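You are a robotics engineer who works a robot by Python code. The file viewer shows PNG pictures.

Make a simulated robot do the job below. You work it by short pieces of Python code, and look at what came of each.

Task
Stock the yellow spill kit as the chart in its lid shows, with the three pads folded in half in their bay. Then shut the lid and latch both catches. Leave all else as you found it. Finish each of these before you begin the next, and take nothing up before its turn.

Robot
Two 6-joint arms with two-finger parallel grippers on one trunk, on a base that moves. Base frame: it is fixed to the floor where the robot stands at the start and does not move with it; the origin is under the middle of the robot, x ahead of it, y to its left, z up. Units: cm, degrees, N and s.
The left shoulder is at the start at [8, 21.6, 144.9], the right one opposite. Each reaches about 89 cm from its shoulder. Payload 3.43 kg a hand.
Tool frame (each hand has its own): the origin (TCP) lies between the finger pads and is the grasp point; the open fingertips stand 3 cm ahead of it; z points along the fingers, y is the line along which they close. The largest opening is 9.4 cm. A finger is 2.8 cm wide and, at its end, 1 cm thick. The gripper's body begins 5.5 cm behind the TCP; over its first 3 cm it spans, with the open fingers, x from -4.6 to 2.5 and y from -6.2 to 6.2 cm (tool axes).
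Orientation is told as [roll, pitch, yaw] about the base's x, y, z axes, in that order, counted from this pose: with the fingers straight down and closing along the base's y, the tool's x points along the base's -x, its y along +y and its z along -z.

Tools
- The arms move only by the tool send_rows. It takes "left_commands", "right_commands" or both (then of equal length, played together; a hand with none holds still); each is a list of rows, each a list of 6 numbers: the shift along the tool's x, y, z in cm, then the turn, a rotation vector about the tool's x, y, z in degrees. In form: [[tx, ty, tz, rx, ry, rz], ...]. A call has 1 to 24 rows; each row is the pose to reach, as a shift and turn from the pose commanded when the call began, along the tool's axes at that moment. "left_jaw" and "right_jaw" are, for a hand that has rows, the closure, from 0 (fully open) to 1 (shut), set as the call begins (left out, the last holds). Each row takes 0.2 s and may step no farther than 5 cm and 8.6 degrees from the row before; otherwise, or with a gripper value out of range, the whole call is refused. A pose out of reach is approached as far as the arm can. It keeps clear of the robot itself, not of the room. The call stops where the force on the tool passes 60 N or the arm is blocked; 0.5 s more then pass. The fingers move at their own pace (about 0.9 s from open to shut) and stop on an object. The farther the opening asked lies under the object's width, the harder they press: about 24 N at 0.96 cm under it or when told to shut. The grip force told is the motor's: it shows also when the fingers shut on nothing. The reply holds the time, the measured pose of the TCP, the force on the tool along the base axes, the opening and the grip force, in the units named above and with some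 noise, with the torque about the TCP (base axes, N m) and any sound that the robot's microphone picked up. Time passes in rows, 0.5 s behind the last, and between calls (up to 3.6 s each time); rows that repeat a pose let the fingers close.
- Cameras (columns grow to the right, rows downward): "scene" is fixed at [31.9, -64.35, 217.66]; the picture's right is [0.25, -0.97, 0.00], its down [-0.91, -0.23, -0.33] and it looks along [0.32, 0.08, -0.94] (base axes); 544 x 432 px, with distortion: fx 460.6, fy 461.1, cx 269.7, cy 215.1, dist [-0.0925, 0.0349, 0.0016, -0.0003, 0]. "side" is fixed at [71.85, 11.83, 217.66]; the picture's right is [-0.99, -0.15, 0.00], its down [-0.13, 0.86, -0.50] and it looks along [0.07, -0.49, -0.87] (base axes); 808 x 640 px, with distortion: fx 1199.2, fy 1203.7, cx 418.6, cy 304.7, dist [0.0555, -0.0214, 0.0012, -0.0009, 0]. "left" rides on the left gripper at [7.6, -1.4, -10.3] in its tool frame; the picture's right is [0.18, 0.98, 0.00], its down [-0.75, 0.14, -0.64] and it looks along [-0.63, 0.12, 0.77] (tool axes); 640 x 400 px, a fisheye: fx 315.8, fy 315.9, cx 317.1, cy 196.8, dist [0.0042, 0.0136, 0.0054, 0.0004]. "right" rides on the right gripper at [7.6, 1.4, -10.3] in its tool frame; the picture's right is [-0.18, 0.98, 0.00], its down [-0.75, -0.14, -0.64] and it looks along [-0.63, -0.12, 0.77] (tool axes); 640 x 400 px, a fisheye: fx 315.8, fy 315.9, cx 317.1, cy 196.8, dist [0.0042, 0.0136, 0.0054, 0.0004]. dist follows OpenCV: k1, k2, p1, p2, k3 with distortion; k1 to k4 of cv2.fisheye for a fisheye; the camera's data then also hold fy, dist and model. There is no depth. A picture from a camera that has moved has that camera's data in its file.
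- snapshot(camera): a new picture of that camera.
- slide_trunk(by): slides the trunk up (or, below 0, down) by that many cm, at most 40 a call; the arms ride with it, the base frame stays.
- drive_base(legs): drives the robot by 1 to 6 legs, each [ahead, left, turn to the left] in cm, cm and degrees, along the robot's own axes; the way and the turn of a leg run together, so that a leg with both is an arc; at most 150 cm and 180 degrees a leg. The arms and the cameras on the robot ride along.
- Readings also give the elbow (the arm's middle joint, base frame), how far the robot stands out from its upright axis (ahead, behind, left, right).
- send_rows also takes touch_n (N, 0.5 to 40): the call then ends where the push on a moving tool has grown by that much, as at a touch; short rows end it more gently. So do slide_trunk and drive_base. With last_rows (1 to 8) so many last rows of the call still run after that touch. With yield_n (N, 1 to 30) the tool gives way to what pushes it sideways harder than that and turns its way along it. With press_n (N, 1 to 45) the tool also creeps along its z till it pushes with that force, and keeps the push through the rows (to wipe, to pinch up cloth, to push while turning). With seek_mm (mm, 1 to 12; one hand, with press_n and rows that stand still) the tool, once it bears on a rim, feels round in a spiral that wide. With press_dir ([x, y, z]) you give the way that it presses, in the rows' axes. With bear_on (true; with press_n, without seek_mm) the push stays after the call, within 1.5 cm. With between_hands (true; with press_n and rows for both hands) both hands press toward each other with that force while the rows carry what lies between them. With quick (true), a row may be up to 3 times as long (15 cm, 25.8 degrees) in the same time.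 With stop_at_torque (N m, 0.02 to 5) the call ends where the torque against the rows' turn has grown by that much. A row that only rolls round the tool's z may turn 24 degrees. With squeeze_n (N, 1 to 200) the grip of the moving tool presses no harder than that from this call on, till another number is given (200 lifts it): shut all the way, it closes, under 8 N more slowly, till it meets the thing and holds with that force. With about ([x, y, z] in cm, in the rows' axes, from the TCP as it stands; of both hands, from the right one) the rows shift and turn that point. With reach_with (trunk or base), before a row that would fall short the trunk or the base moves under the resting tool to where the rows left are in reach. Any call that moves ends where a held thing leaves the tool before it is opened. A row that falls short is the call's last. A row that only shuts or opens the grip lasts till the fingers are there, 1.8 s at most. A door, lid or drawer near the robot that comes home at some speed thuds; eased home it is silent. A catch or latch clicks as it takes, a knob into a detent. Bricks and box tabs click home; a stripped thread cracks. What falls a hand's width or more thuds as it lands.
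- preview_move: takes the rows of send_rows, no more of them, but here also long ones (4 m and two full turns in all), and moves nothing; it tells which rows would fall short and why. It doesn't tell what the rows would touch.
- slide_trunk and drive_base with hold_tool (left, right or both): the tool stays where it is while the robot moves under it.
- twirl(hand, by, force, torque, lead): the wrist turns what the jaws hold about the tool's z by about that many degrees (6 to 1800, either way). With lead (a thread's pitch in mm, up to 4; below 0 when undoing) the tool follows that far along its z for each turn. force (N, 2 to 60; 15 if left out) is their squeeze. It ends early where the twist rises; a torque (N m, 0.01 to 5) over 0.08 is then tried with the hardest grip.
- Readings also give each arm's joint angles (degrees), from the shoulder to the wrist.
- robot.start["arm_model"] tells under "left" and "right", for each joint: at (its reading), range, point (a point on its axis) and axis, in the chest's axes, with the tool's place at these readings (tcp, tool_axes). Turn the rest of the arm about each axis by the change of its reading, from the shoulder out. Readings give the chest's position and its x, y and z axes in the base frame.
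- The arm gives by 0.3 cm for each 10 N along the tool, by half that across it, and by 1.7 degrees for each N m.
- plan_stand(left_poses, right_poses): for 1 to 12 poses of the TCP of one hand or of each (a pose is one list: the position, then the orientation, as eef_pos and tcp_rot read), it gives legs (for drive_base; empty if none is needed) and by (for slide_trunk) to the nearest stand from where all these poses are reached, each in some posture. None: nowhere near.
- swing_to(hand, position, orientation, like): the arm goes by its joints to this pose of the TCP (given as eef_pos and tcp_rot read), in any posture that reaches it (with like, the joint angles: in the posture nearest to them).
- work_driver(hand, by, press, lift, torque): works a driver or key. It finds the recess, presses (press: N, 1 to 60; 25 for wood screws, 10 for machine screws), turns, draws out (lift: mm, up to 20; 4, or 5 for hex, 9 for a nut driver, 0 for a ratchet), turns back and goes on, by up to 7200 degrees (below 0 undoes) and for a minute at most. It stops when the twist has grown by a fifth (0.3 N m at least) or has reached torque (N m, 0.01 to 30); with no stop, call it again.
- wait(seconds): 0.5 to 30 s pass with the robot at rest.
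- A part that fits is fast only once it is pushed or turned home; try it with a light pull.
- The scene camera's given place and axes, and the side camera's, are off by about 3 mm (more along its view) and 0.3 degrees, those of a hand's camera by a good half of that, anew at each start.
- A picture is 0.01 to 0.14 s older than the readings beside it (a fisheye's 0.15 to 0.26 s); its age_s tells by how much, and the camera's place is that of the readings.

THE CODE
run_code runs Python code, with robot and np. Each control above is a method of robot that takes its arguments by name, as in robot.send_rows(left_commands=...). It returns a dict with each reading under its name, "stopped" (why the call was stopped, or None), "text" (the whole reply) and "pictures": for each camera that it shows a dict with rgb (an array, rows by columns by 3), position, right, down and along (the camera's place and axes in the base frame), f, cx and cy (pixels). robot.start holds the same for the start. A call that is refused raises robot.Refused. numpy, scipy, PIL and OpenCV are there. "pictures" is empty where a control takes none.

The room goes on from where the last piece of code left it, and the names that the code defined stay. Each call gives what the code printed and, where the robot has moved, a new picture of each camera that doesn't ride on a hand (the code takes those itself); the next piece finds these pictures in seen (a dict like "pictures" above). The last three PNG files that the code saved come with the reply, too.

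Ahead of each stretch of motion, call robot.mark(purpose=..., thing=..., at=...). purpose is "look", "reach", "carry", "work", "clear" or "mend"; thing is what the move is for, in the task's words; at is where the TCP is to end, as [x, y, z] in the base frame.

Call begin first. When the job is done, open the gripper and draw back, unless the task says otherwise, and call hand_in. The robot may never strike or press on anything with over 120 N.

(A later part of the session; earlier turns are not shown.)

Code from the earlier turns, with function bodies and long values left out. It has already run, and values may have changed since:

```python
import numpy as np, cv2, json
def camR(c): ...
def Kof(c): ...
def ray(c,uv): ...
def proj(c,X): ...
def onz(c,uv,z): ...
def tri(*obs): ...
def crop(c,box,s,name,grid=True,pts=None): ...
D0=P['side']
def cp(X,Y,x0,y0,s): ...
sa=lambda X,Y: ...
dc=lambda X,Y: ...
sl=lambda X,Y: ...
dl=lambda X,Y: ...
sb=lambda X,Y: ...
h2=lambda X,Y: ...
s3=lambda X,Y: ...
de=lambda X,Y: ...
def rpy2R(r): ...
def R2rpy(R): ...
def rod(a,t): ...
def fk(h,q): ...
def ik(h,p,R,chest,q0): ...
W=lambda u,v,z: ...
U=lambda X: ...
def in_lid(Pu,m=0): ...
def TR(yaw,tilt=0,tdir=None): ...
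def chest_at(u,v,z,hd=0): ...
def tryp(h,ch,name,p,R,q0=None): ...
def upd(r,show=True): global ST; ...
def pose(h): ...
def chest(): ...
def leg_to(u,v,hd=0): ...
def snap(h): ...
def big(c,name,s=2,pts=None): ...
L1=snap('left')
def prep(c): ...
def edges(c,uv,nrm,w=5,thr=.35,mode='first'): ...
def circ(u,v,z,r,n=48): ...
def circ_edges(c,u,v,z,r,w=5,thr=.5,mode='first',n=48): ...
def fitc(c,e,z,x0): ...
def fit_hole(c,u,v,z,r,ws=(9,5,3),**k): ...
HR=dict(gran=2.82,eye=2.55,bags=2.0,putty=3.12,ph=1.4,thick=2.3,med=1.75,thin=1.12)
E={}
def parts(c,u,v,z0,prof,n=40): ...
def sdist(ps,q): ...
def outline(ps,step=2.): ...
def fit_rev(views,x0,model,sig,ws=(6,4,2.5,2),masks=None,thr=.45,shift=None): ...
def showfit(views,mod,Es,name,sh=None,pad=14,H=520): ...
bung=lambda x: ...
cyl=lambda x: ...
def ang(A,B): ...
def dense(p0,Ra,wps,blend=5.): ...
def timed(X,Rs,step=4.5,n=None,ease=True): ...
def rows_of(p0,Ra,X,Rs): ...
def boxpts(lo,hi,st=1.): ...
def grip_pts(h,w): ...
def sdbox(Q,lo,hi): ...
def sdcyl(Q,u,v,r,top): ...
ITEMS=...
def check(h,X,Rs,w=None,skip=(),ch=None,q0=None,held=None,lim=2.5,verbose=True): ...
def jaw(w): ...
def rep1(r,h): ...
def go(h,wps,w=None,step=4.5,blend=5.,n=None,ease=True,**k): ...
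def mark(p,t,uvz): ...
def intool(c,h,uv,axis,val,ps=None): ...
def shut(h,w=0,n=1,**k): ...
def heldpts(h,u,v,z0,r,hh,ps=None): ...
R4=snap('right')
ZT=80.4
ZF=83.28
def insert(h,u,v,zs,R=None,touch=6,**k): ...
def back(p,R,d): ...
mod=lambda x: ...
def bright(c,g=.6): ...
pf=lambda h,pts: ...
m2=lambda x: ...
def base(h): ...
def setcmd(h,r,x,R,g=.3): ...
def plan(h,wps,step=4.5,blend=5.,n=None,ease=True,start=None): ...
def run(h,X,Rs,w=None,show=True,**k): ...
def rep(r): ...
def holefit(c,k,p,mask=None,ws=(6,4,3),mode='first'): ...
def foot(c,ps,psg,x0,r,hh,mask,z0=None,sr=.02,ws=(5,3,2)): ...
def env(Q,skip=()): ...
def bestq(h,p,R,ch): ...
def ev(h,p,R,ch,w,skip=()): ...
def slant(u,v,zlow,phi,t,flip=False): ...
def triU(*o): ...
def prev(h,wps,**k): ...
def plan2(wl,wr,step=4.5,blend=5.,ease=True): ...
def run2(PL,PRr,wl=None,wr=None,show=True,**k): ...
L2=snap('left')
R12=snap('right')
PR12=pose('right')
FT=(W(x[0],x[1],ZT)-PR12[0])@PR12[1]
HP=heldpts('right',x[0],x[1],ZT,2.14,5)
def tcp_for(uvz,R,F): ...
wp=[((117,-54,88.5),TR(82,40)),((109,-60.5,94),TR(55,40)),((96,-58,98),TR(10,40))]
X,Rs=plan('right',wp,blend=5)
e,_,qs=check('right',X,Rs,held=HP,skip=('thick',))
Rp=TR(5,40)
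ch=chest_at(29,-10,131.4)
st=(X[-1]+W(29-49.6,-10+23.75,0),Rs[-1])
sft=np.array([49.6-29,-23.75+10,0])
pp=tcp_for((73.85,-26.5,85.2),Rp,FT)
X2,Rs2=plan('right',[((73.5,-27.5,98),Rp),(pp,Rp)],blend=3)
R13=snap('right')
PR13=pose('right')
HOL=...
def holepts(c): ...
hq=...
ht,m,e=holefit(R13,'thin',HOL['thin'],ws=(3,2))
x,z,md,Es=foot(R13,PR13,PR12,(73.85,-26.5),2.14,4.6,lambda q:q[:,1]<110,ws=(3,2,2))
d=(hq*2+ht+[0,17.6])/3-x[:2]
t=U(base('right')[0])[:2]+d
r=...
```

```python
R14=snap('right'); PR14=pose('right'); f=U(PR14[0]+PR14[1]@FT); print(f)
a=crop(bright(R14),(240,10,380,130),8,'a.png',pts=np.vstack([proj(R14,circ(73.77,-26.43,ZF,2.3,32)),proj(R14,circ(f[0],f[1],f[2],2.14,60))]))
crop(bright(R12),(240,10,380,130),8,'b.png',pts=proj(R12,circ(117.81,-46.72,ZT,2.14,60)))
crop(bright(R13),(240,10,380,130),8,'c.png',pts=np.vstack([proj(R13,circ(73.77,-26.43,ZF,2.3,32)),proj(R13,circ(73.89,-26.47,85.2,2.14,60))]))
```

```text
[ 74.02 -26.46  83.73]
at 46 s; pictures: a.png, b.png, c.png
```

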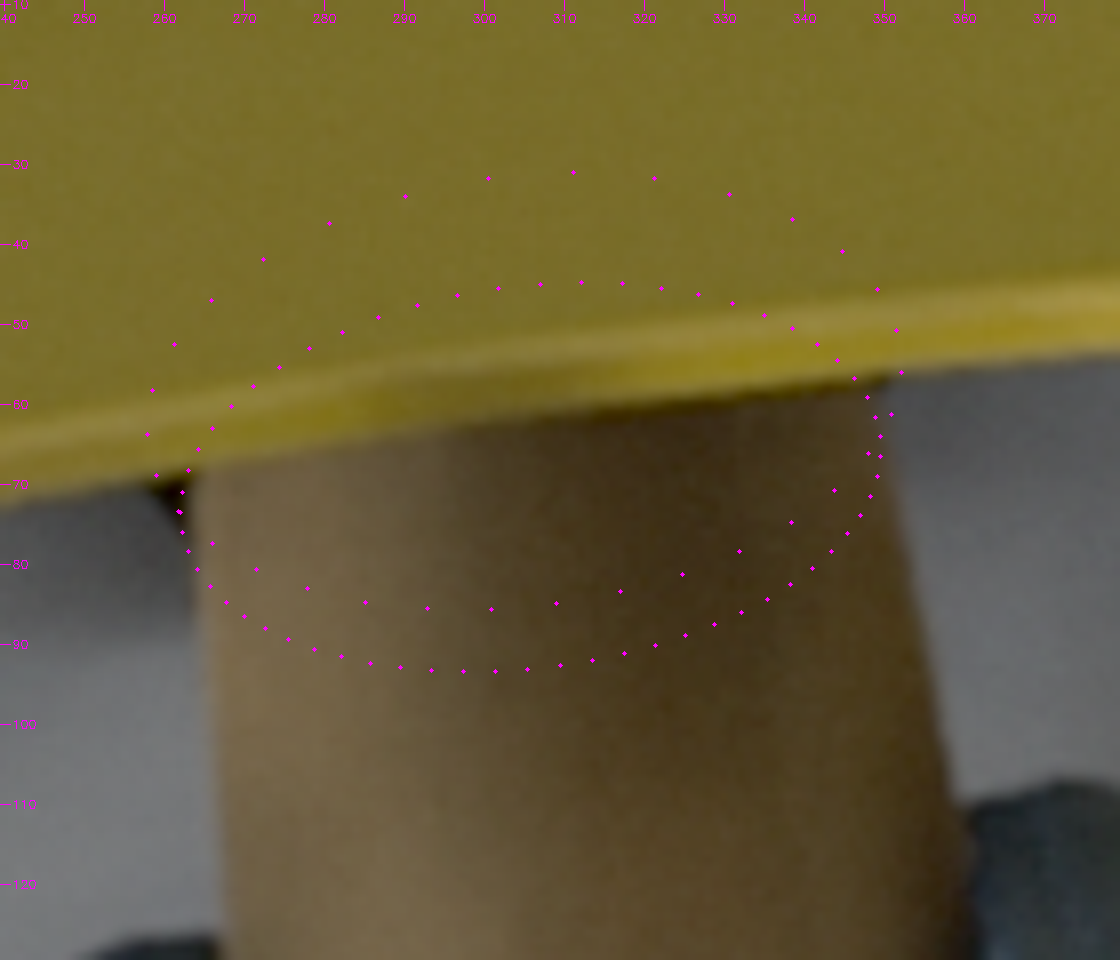

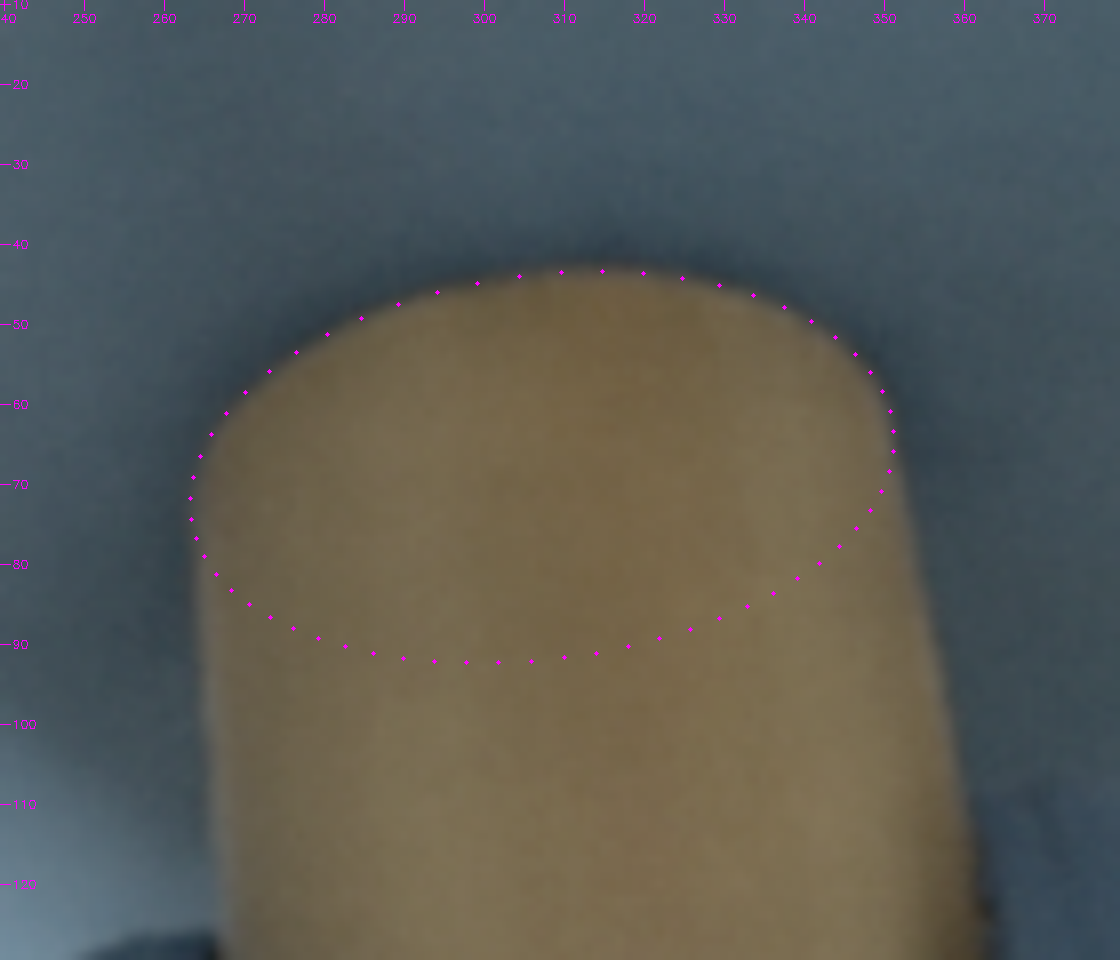

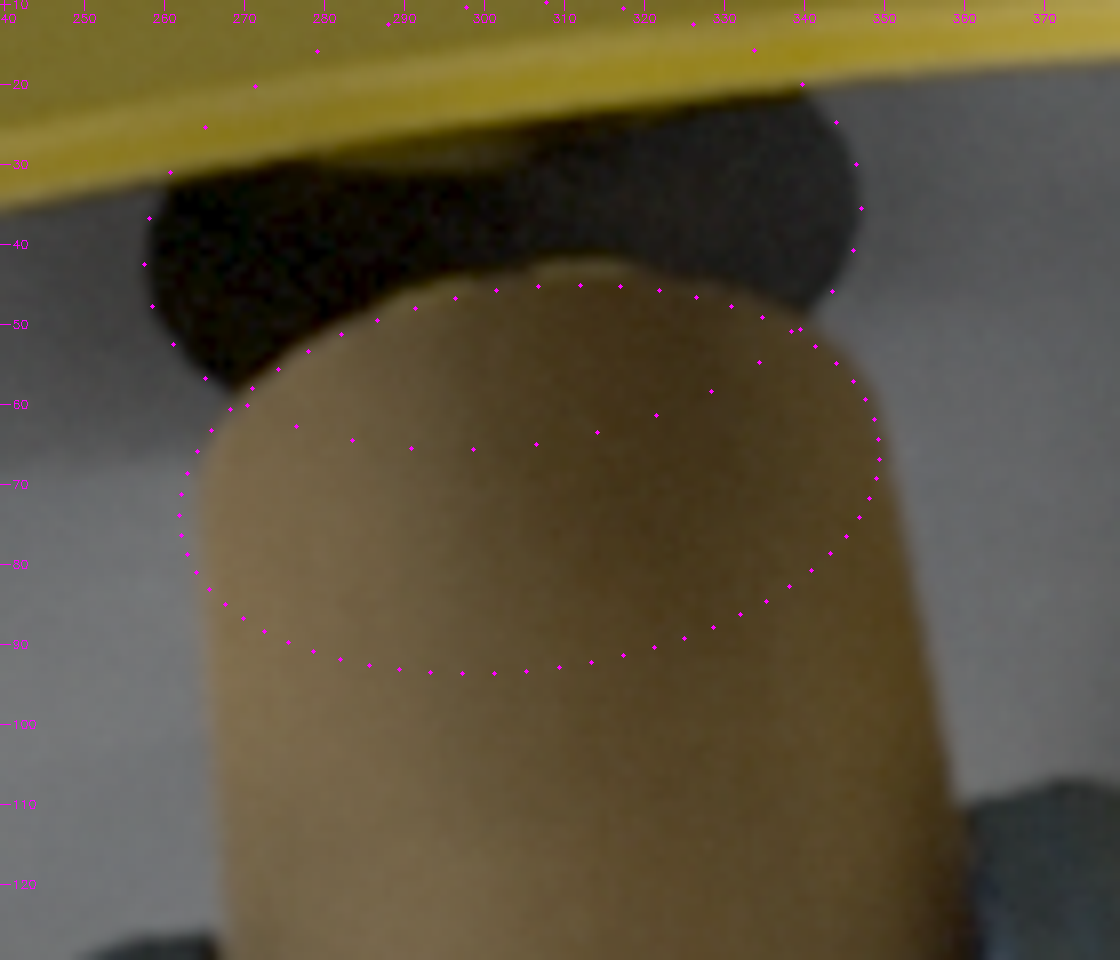

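```python
t=U(base('right')[0])[:2]+[-.17,-.1]
r=insert('right',t[0],t[1],[89.5,89.0,88.3,87.5,86.9,86.45],R=base('right')[1],touch=7)
R15=snap('right'); crop(bright(R15),(0,0,640,300),2,'r.png')
```

```text
t=47.1 stop=stopped in row 3 (right hand): the force on the tool changed by as much as was asked; the commanded pose now lies on the row's line, as far along as the tool got
 r uvz=[ 73.17 -26.73  89.37] rot=[0.1, -39.8, -7.7] F=[-1.05 -1.26 -1.3 ] w=4.26 g=24.3 q=[-8.6, -17.7, 0.0, 131.5, -2.9, -74.0, 4.2]
at 47 s; pictures: scene, side, r.png
```

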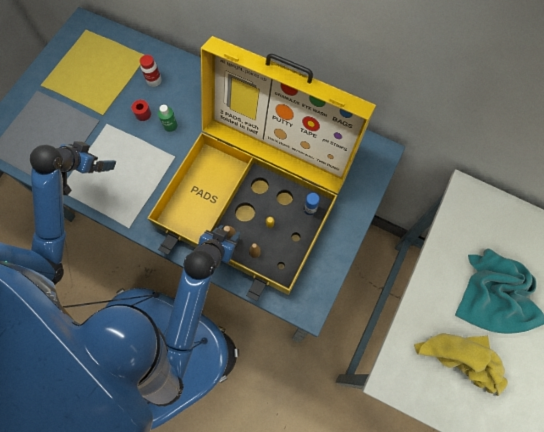

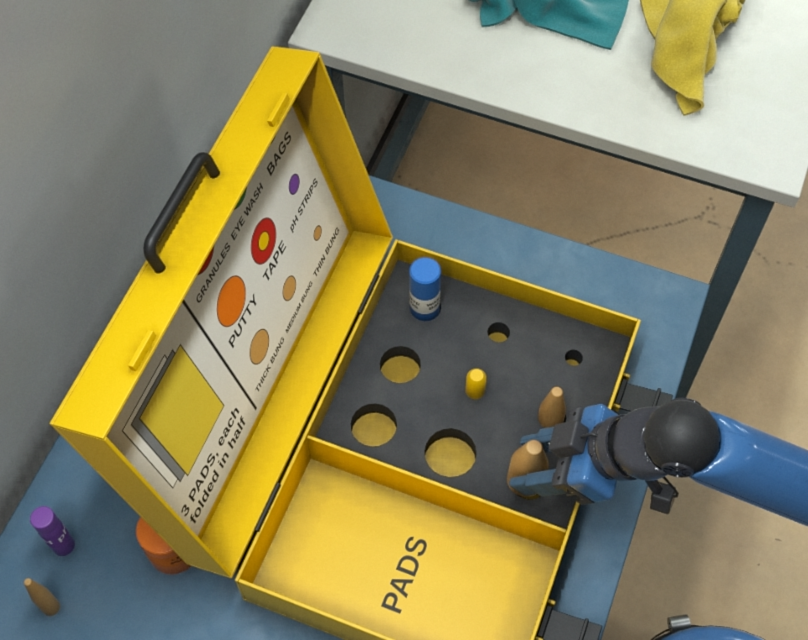

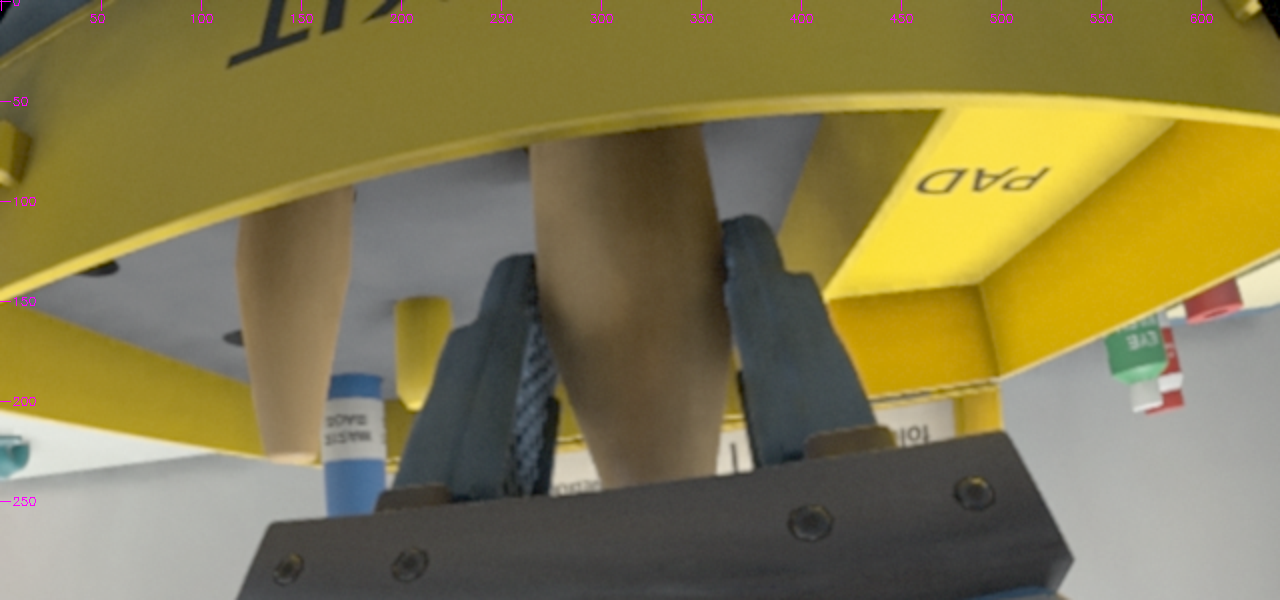

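```python
D1=seen['side']; PR15=pose('right')
k=1
a=crop(D1,(490,400,600,520),9,'a.png',pts=E['thick','D'])
crop(bright(R15),(100,20,440,260),4,'b.png',pts=np.vstack([proj(R15,circ(73.77,-26.43,ZF,2.3,32))]))
print(triU((R13,(138,197)),(R4,(0,0))) if 0 else '')
print('side cam', U(D1['position']))
```

```text
side cam [ 67.52  27.28 217.66]
at 47 s; pictures: a.png, b.png
```

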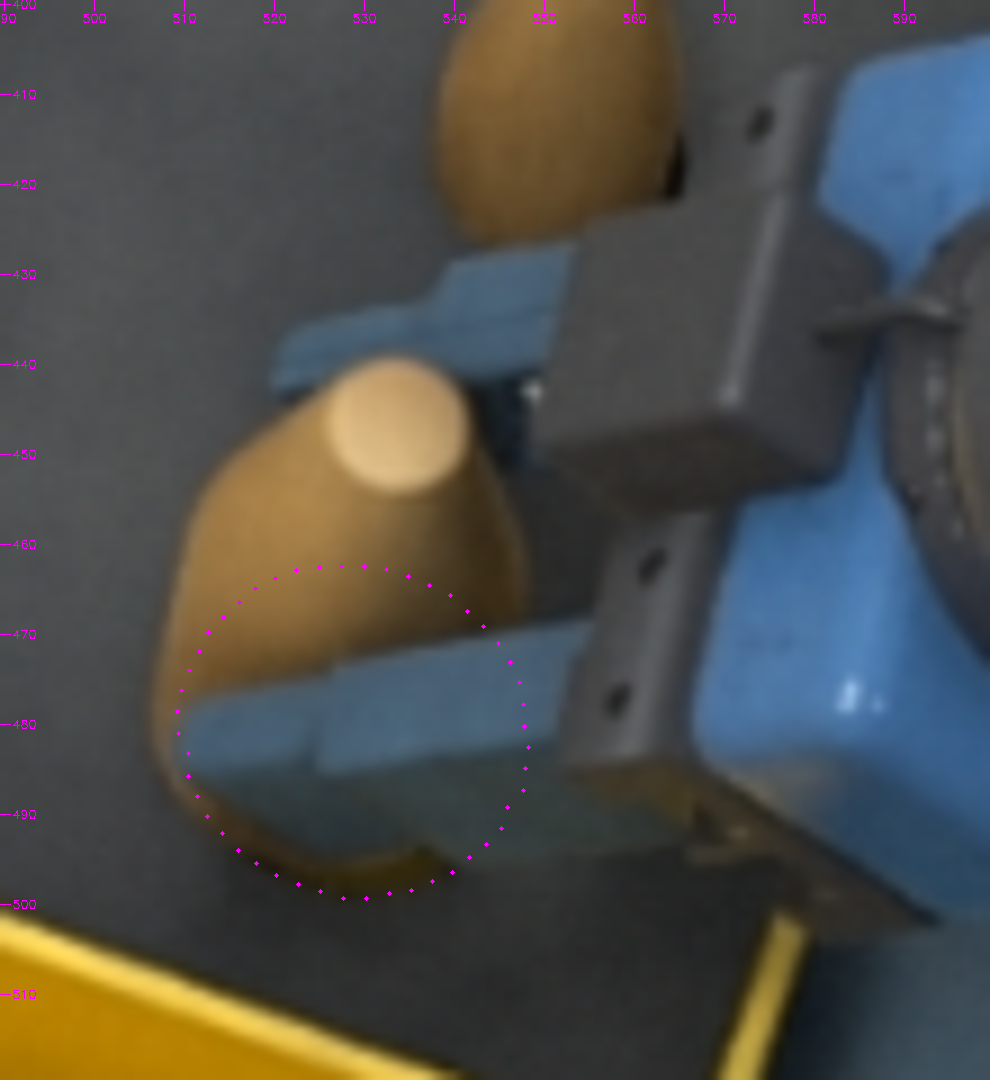

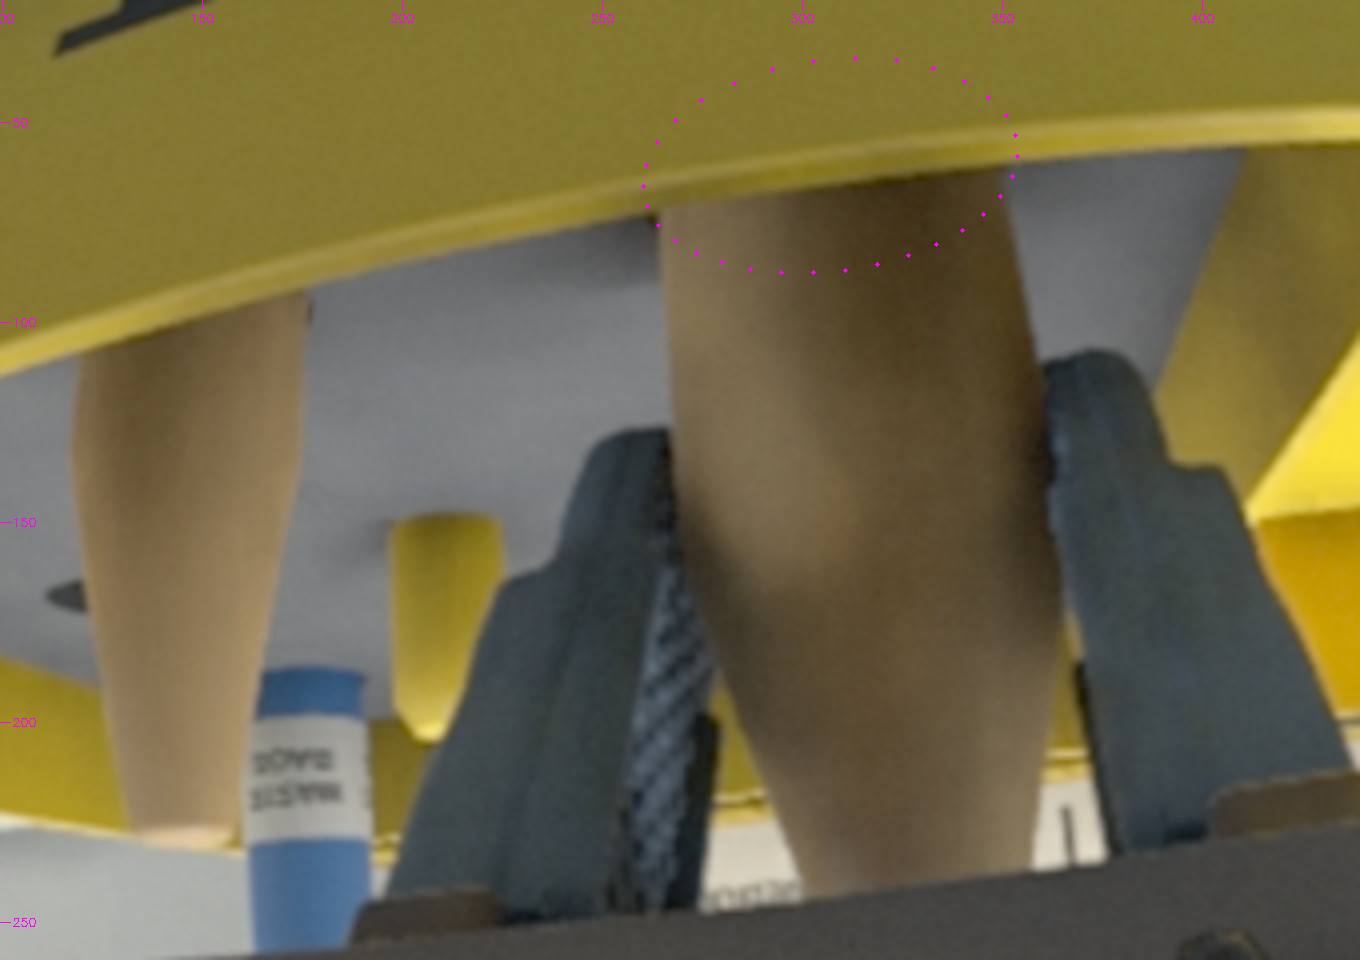

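```python
hD=fitc(D0,E['thick','D'],83.3,[74.2,-26.6,2.3])[0]; print(hD)
m3=lambda x:(x[0],x[1],83.35,[(0,x[2]),(4.7,x[2]),(9.6,.85)])
x,Es,sh=fit_rev([D1],[74.7,-26.6,2.15],m3,np.array([1,1,.03]),ws=(3,2,2),thr=.3,masks=[lambda q:~((q[:,0]>535)&(q[:,1]>468))]); print(x); showfit([D1],m3(x),Es,'a.png')
d=hD[:2]-x[:2]; print(d)
```

```text
[ 74.24 -26.56   2.31]
[ 74.63 -26.67   2.22]
[-0.39  0.11]
at 47 s; pictures: a.png
```

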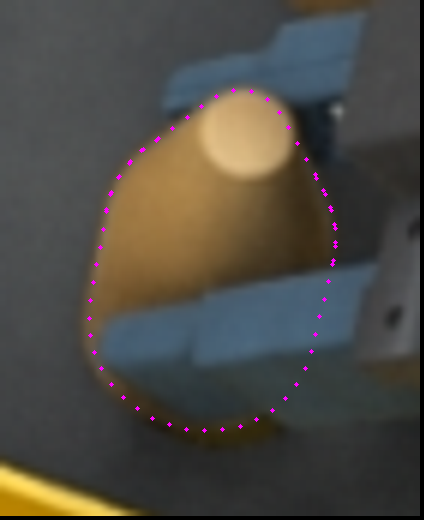

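```python
mark('mend','thick bung',(72.7,-26.7,86.6))
t=U(base('right')[0])[:2]+[-.47,.03]
r=insert('right',t[0],t[1],[89.55,89.1,88.4,87.6,86.9,86.45],R=base('right')[1],touch=7)
```

```text
t=49.0 stop=None
 r uvz=[ 72.61 -26.74  86.65] rot=[0.1, -39.9, -7.7] F=[0.3  0.48 1.6 ] w=4.26 g=23.7 q=[-8.7, -19.7, 0.0, 127.9, -3.1, -68.4, 4.6]
at 49 s; pictures: scene, side
```

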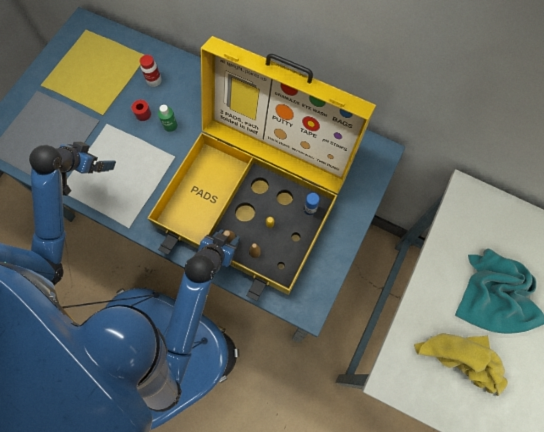

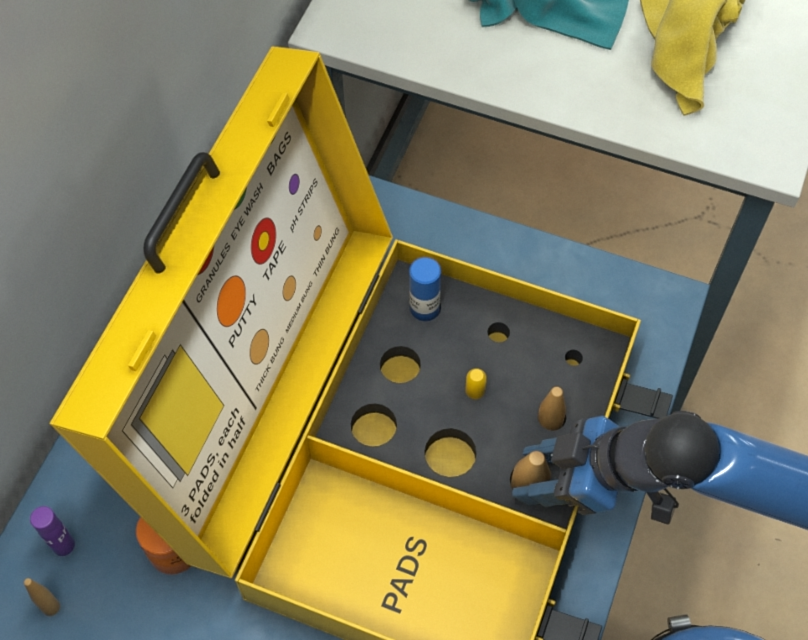

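```python
ZT=80.12; ITEMS['thick']=(73.85,-26.5,2.2,90.3)
wr=[((70.5,-26.9,95),TR(5,38)),((68,-42,98),TR(0,30)),((66,-60,98),TR(0,22))]
wl=[((79.5,13,99),TR(-30,12))]
PL,PRr=plan2(wl,wr,blend=4); check('left',*PL,w=7); check('right',*PRr,w=5.4)
mark('clear','thick bung',(66,-60,98))
shut('right',5.4)
r=run2(PL,PRr,wl=7); assert not r['stopped']
mark('reach','eye wash',(101,11,88))
r=upd(robot.drive_base(legs=[leg_to(48.5,-12)])); CMD={}; print(U(r['chest position']),r['robot x, y, heading'])
L3=snap('left'); big(L3,'l.png')
```

```text
check left n=11 ikerr 3.75 qend [   5.   13.  121.    9. -115.  -30.] maxdq 2.0 {}
check right n=11 ikerr 1.76 qend [  54.    8.  126.   20. -115.  -41.] maxdq 11.0 {'fing-foam': (2.3, 0), 'fing-kit': (1.4, 0), 'fing-thick': (0.4, 0)}
t=49.5 stop=None
 r uvz=[ 72.63 -26.74  86.44] rot=[0.0, -39.9, -7.7] F=[ 0.23  0.36 -0.1 ] w=5.35 g=0.1 q=[-8.8, -19.8, 0.0, 127.6, -3.2, -68.0, 4.7]
t=51.6 stop=None
 l uvz=[76.34 16.03 98.04] rot=[1.2, -23.4, -24.3] F=[-0.28 -0.58  0.7 ] w=7.0 g=0.1 q=[9.5, 6.9, 0.0, 130.9, 8.2, -115.3, -16.8]
 r uvz=[ 68.62 -38.1   97.03] rot=[0.0, -32.3, -11.2] F=[-0.64  1.5   1.8 ] w=5.35 g=0.0 q=[19.1, -12.3, 0.0, 145.9, 10.6, -102.6, -14.5]
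  > left hand out of reach, approached as far as the arm can: row 5 (row 5: joint 5 at its end (1 is at the shoulder); short by 0.7 cm and 3.0 degrees)
t=54.2 stop=None
 l uvz=[96.15 13.19 98.  ] rot=[1.2, -23.3, -24.9] F=[-0.75 -0.78  1.1 ] w=7.0 g=0.0 q=[9.5, 6.9, 0.0, 130.9, 8.2, -115.3, -16.8]
 r uvz=[ 87.81 -40.85  96.99] rot=[0.0, -32.2, -11.9] F=[ 0.37 -1.66 -1.4 ] w=5.35 g=0.0 q=[19.1, -12.3, 0.0, 145.9, 10.6, -102.6, -14.5]
[ 48.54 -12.51 131.36] [44.55, -22.83, -12.5]
at 54 s; pictures: scene, side, l.png
```

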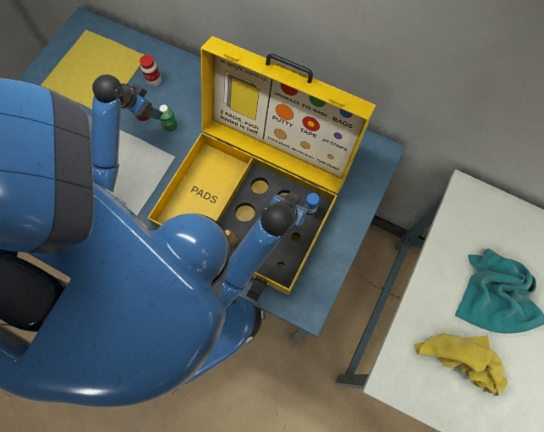

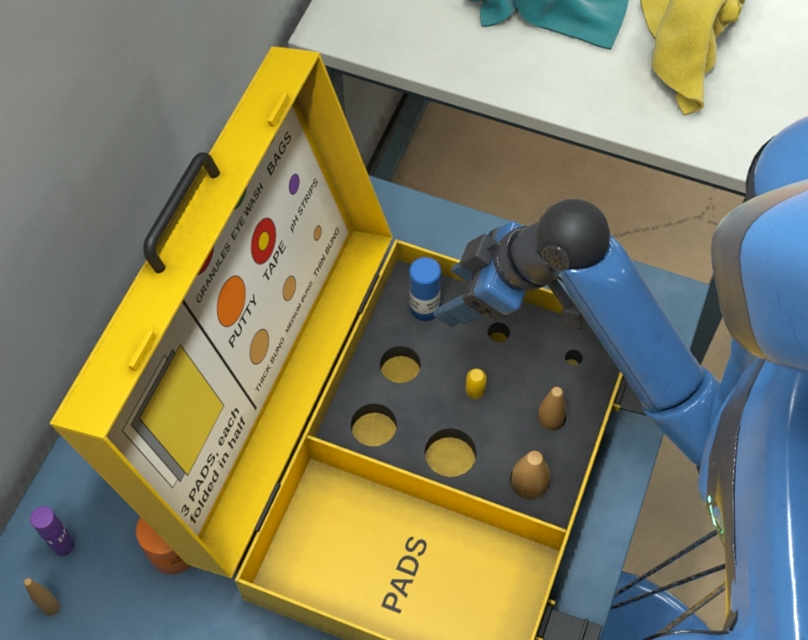

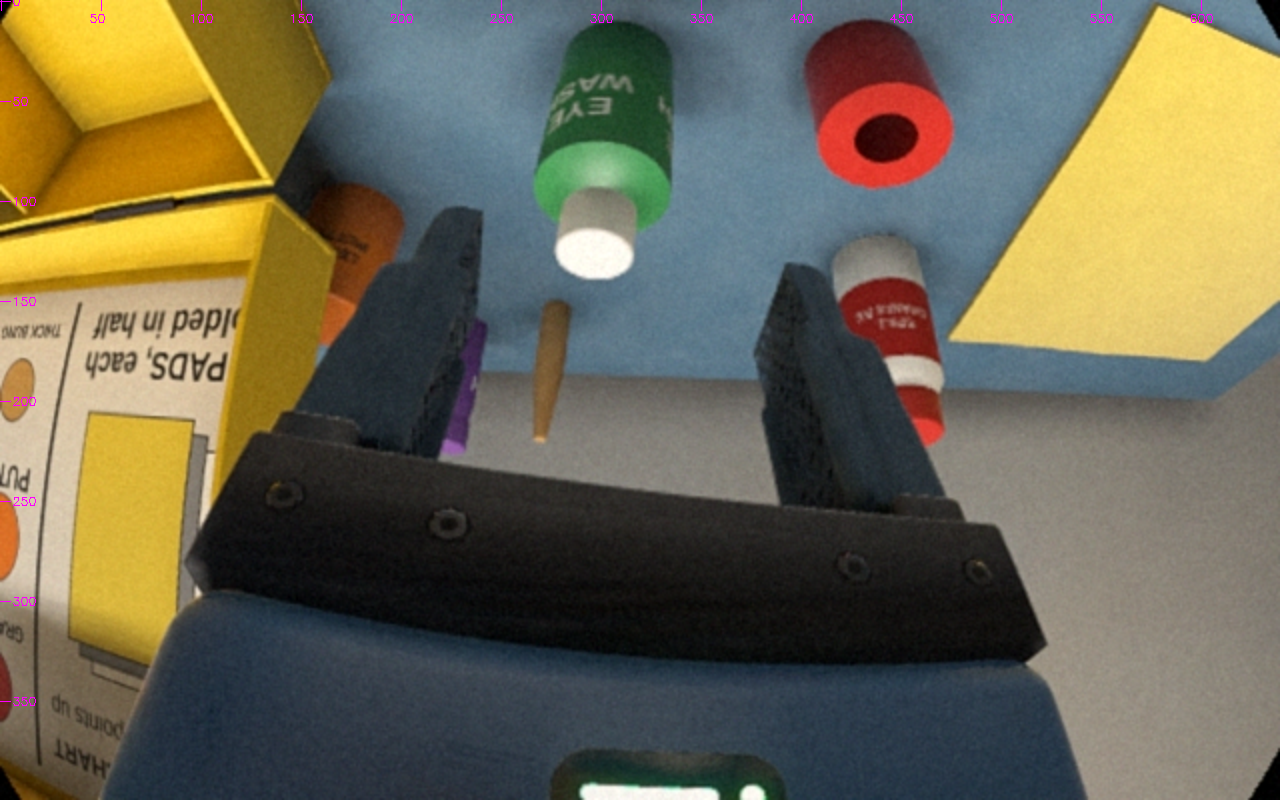

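```python
_run,_run2=run,run2
class Short(Exception): pass
def guard(r):
    if 'out of reach' in r['text'] or 'fall short' in r['text']:
        CMD.clear(); raise Short(r['text'][-300:])
    return r
def run(*a,**k): return guard(_run(*a,**k))
def run2(*a,**k): return guard(_run2(*a,**k))
def safe(h,X,Rs,minc=.3,ign=(),**k):
    e,res,qs=check(h,X,Rs,**k); bad={a:b for a,b in res.items() if b[0]<minc and a not in ign}
    assert e<.06 and not bad,(e,bad); return qs
eyem=lambda x:(x[0],x[1],x[2],[(0,x[3]),(x[4],x[3]),(x[5],x[6]),(x[7],x[6])])
x,Es,sh=fit_rev([L3,L1],[100.8,11.2,ZT,2.35,8.2,9.3,1.2,11.5],eyem,np.array([1,1,.3,.2,1,1,.3,1]),ws=(8,5,3,2)); print('eye',x); XE=x
showfit([L3,L1],eyem(x),Es,'a.png')
x,Es,sh=fit_rev([L3,L1],[100.5,22,ZT,2.7,5.5],cyl,np.array([1,1,.3,.3,1]),ws=(8,5,3,2),masks=[None,lambda q:q[:,0]>562]); print('tape',x); XTa=x
showfit([L3,L1],cyl(x),Es,'b.png')
granm=lambda x:(x[0],x[1],x[2],[(0,x[3]),(x[4],x[3]),(x[4]+.05,x[5]),(x[6],x[5])])
x,Es,sh=fit_rev([L2,L1,L3],[114,26,ZT,2.65,9.3,2.35,11.5],granm,np.array([1,1,.3,.2,1,.3,1]),ws=(8,5,3,2),masks=[None,None,lambda q:(q[:,1]<150)|(q[:,0]>458)]); print('gran',x); XG=x
showfit([L2,L1,L3],granm(x),Es,'c.png')
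```

```text
eye [101.1   11.3   80.06   2.47   8.03   9.49   1.29  11.07]
tape [100.9   22.44  79.5    2.77   5.  ]
gran [114.55  26.54  79.78   2.69   8.65   2.22  11.66]
at 54 s; pictures: a.png, b.png, c.png
```

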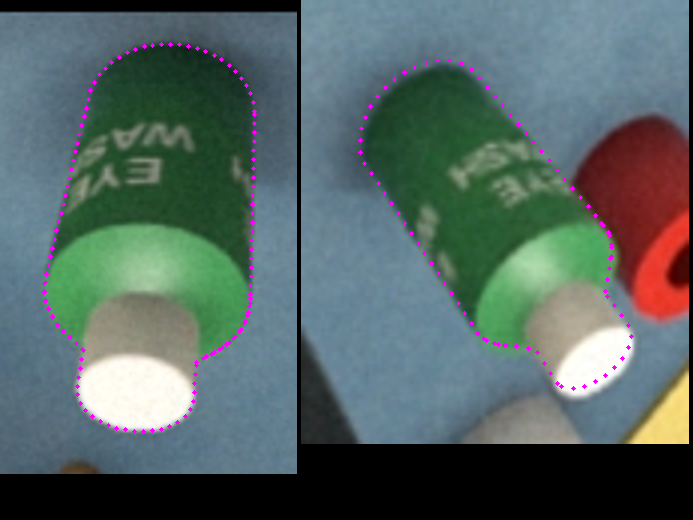

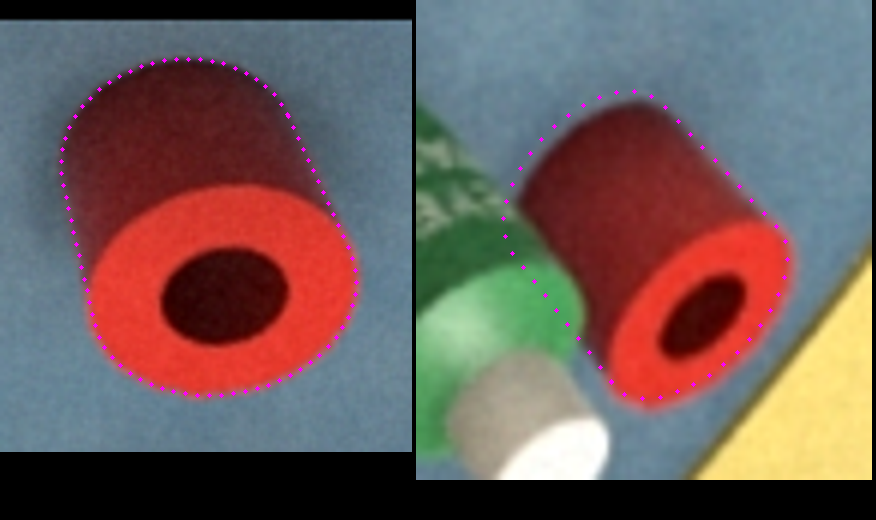

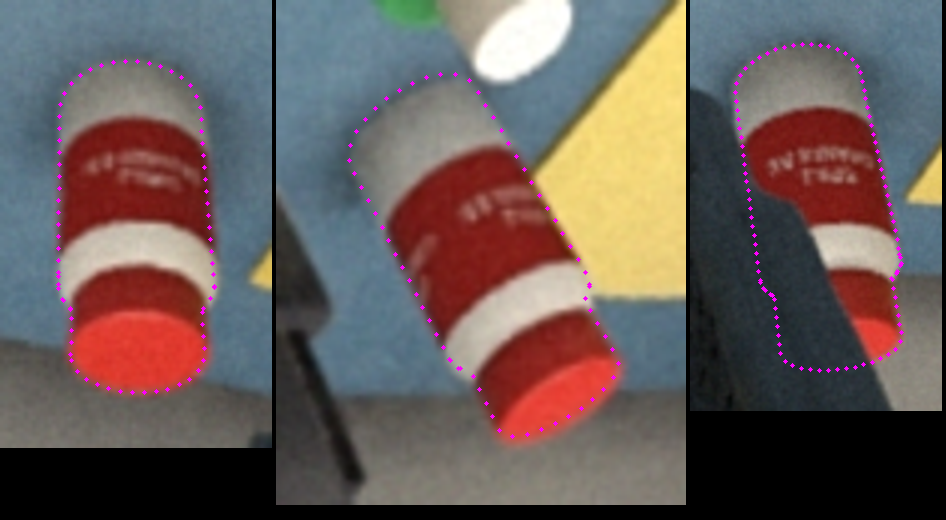

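```python
ZTL=80.25
x,Es,sh=fit_rev([L3],np.r_[XE[:2],ZTL,XE[3:]],eyem,np.array([1,1,.005,.2,1,1,.3,1]),ws=(4,3,2)); print('eye',x); XE=x
ITEMS['eye']=(x[0],x[1],2.45,88.4); ITEMS['eyecap']=(x[0],x[1],1.4,91.5)
RE=TR(-15,12); gE=(x[0]-.2,x[1]+.05,87.7)
wl=[((x[0]-1.2,x[1]+.3,95),RE),(gE,RE)]
wr=[((85,-52,98),TR(-5,32)),((83,-63,97),TR(-10,30))]
PL,PRr=plan2(wl,wr,blend=3); safe('left',*PL,w=7.2); safe('right',*PRr)
r=run2(PL,PRr,wl=7.2)
L4=snap('left'); PL4=pose('left')
r=shut('left',0)
L5=snap('left'); PL5=pose('left'); big(L5,'l.png')
```

```text
eye [100.95  11.32  80.25   2.45   7.98   9.36   1.28  11.  ]
check left n=7 ikerr 1.07 qend [   5.   11.  107.    4. -106.  -18.] maxdq 5.0 {'fing-eyecap': (2.2, 6), 'fing-eye': (1.1, 4), 'body-eyecap': (1.5, 6)}
Traceback (most recent call last):
  File "code43", line 8, in <module>
    PL,PRr=plan2(wl,wr,blend=3); safe('left',*PL,w=7.2); safe('right',*PRr)
                                 ~~~~^^^^^^^^^^^^^^^^^^
  File "code42", line 12, in safe
    assert e<.06 and not bad,(e,bad); return qs
           ^^^^^^^^^^^^^^^^^
AssertionError: (np.float64(1.0669702468174962), {})
at 54 s; pictures: none, as the robot has not moved
```

```python
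RE=TR(-15,18); gE=(x[0]-.3,x[1]+.08,87.7)
wl=[((x[0]-2,x[1]+.55,94.5),RE),(gE,RE)]
PL,PRr=plan2(wl,wr,blend=3); safe('left',*PL,w=7.2); safe('right',*PRr)
r=run2(PL,PRr,wl=7.2)
L4=snap('left'); PL4=pose('left')
r=shut('left',0)
L5=snap('left'); PL5=pose('left'); big(L5,'l.png')
```

```text
check left n=7 ikerr 0.00 qend [   6.    8.  110.    6. -100.  -19.] maxdq 4.0 {'fing-eyecap': (2.1, 2), 'fing-eye': (1.1, 4), 'body-eyecap': (1.6, 6)}
check right n=7 ikerr 0.00 qend [  59.    4.  130.   24. -111.  -36.] maxdq 8.0 {}
t=56.2 stop=None
 l uvz=[100.55  11.45  87.73] rot=[0.0, -18.2, -27.6] F=[ 0.41 -0.93  1.1 ] w=7.3 g=0.1 q=[5.8, 7.4, 0.0, 110.0, 6.5, -100.2, -18.8]
 r uvz=[ 82.85 -62.97  97.02] rot=[-0.2, -30.2, -22.7] F=[ 0.81 -0.43 -0.6 ] w=5.35 g=0.1 q=[59.2, 3.8, 0.0, 130.0, 23.9, -111.0, -35.8]
t=57.9 stop=None
 l uvz=[100.64  11.44  87.72] rot=[0.0, -18.1, -27.6] F=[ 0.   -0.92  0.9 ] w=5.12 g=23.7 q=[5.8, 7.5, 0.0, 109.8, 6.5, -100.3, -18.8]
at 58 s; pictures: scene, side, l.png
```

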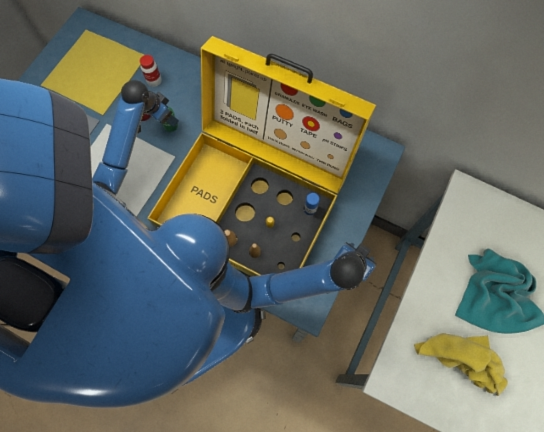

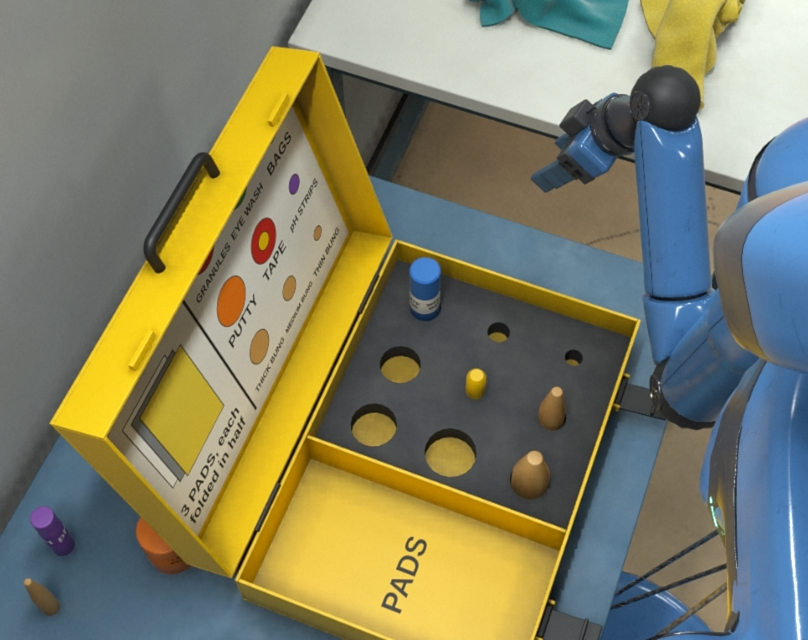

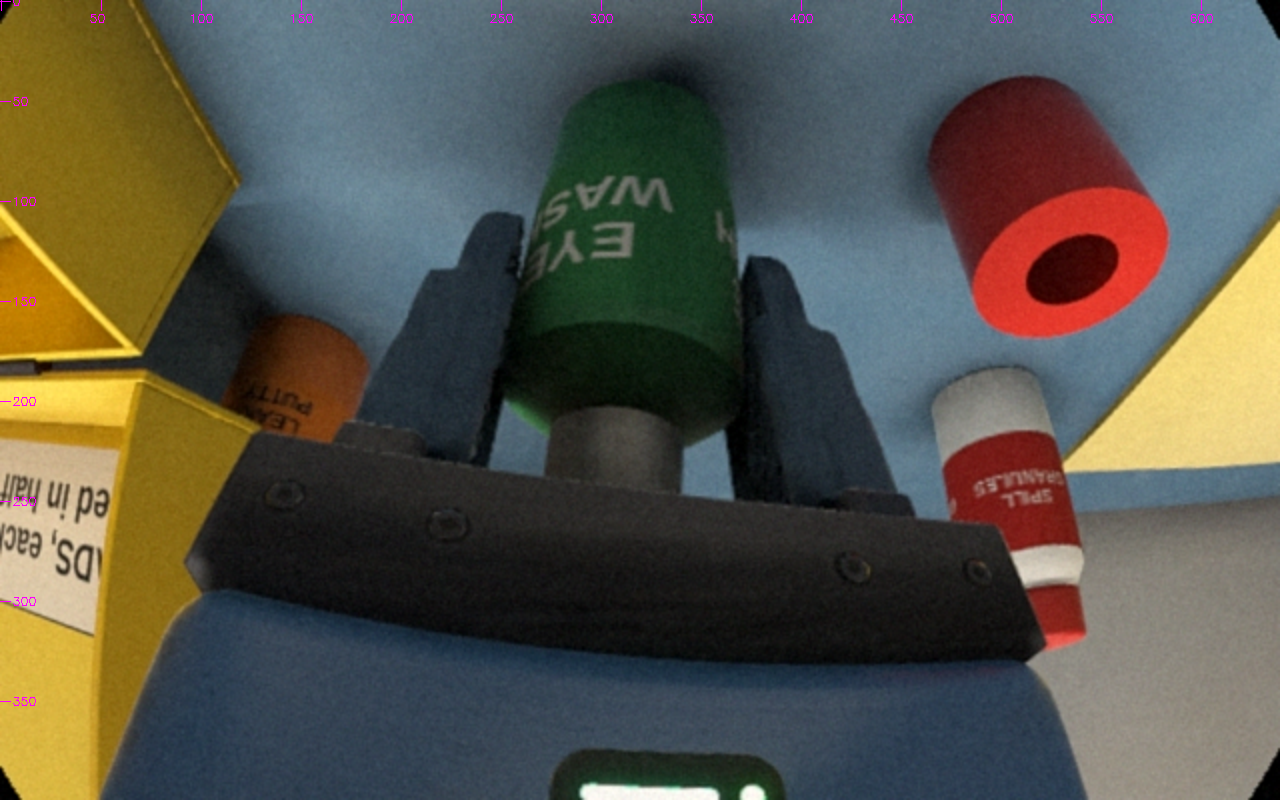

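```python
x,Es,sh=fit_rev([L3,L4],[100.7,22.3,ZTL,2.7,5.],cyl,np.array([1,1,1,.3,1]),ws=(8,5,3,2)); print('tape',x); XTa=x
showfit([L3,L4],cyl(x),Es,'b.png')
x,Es,sh=fit_rev([L3,L4],XE,eyem,np.array([1,1,1,.2,1,1,.3,1]),ws=(4,3,2),masks=[None,lambda q:q[:,1]<225]); print('eye',x)
showfit([L3,L4],eyem(x),Es,'a.png')
print('pad corner',triU((L3,(473.5,170)),(L4,(528,233))))
```

```text
tape [100.25  22.16  80.4    2.7    4.72]
eye [100.63  11.39  80.67   2.44   7.79   8.75   1.27  10.83]
pad corner (array([121.63,  34.42,  80.43]), [0.23, 0.23])
at 58 s; pictures: b.png, a.png
```

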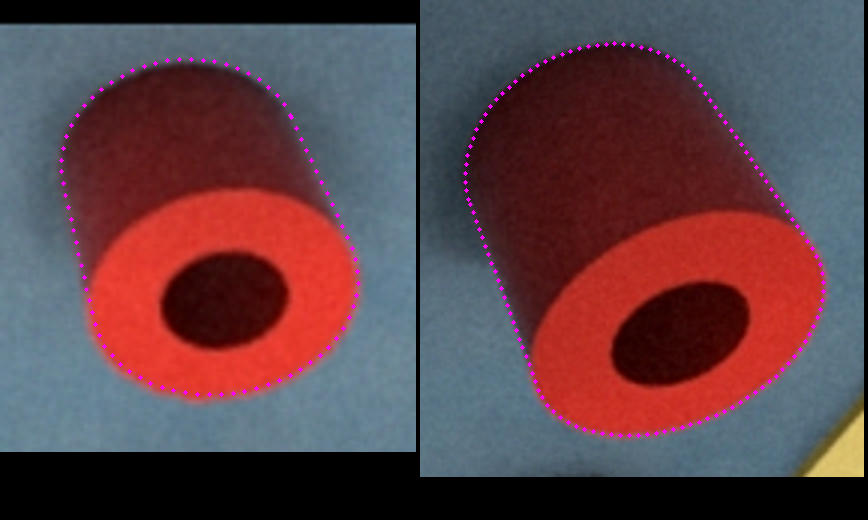

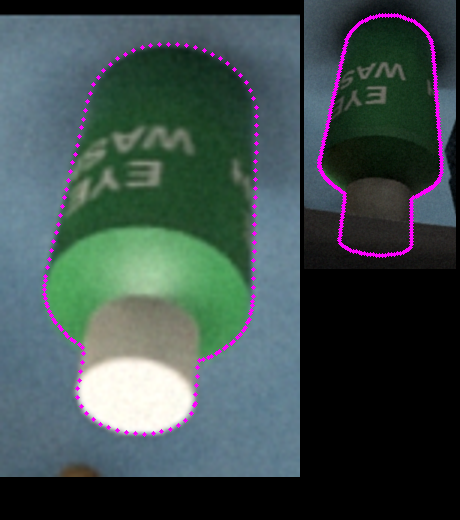

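```python
ZTL=80.35; ZT=ZTL; ZF=83.55
def grab(h,c,ps,x0,r,hh,mask,sr=.02):
    x,z,md,Es=foot(c,ps,ps,x0,r,hh,mask,sr=sr); F=(W(x[0],x[1],ZT)-ps[0])@ps[1]; print('foot',x,'in tool',F); return x,F,md,Es
x,FT,md,Es=grab('left',L5,PL5,(100.8,11.35),2.45,7.9,lambda q:q[:,1]<100)
HP=heldpts('left',x[0],x[1],ZT,2.45,9)
for k in('eye','eyecap'): ITEMS.pop(k)
Rp=TR(-45,18); pp=tcp_for((*HOL['eye'],84.7),Rp,FT)
wp=[((97.5,11,96.6),TR(-18,18)),((92,1,97),TR(-28,18)),((92,-30,96.8),Rp),(pp,Rp)]
X,Rs=plan('left',wp,blend=4); safe('left',X,Rs,held=HP,ign=[('held','table')])
mark('carry','eye wash',tcp_for((*HOL['eye'],80.9),Rp,FT))
r=run('left',X,Rs)
L6=snap('left'); PL6=pose('left'); crop(bright(L6),(0,0,640,300),2,'l.png',pts=holepts(L6))
```

```text
foot [100.76  11.21   2.41] in tool [ 2.13 -0.19  7.06]
check left n=15 ikerr 1.33 qend [-50.  30.  85.  -2. -97.   5.] maxdq 9.0 {'held-table': (2.0, 0), 'held-kit': (2.2, 5), 'held-foam': (1.4, 14)}
Traceback (most recent call last):
  File "code46", line 10, in <module>
    X,Rs=plan('left',wp,blend=4); safe('left',X,Rs,held=HP,ign=[('held','table')])
                                  ~~~~^^^^^^^^^^^^^^^^^^^^^^^^^^^^^^^^^^^^^^^^^^^^
  File "code42", line 12, in safe
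    assert e<.06 and not bad,(e,bad); return qs
           ^^^^^^^^^^^^^^^^^
AssertionError: (np.float64(1.3343218273762558), {})
at 58 s; pictures: none, as the robot has not moved
```

```python
mark('carry','eye wash',tcp_for((*HOL['eye'],80.9),Rp,FT))
r=upd(robot.slide_trunk(by=3.5),False); CMD.clear(); print(r['stopped'],U(r['chest position']))
X,Rs=plan('left',wp,blend=4); safe('left',X,Rs,held=HP,ign=[('held','table')])
r=run('left',X,Rs)
L6=snap('left'); PL6=pose('left'); crop(bright(L6),(0,0,640,300),2,'l.png',pts=holepts(L6))
```

```text
None [ 48.49 -12.48 134.82]
check left n=14 ikerr 0.00 qend [-50.  28.  81.  -2. -91.   5.] maxdq 9.0 {'held-kit': (2.2, 4), 'held-foam': (1.4, 13)}
t=62.4 stop=None
 l uvz=[ 93.69 -35.08  92.18] rot=[0.3, -18.4, -57.6] F=[-0.53  0.09 -2.  ] w=5.12 g=23.7 q=[-50.7, 27.9, 0.0, 81.6, -2.0, -91.2, 5.2]
at 62 s; pictures: scene, side, l.png
```

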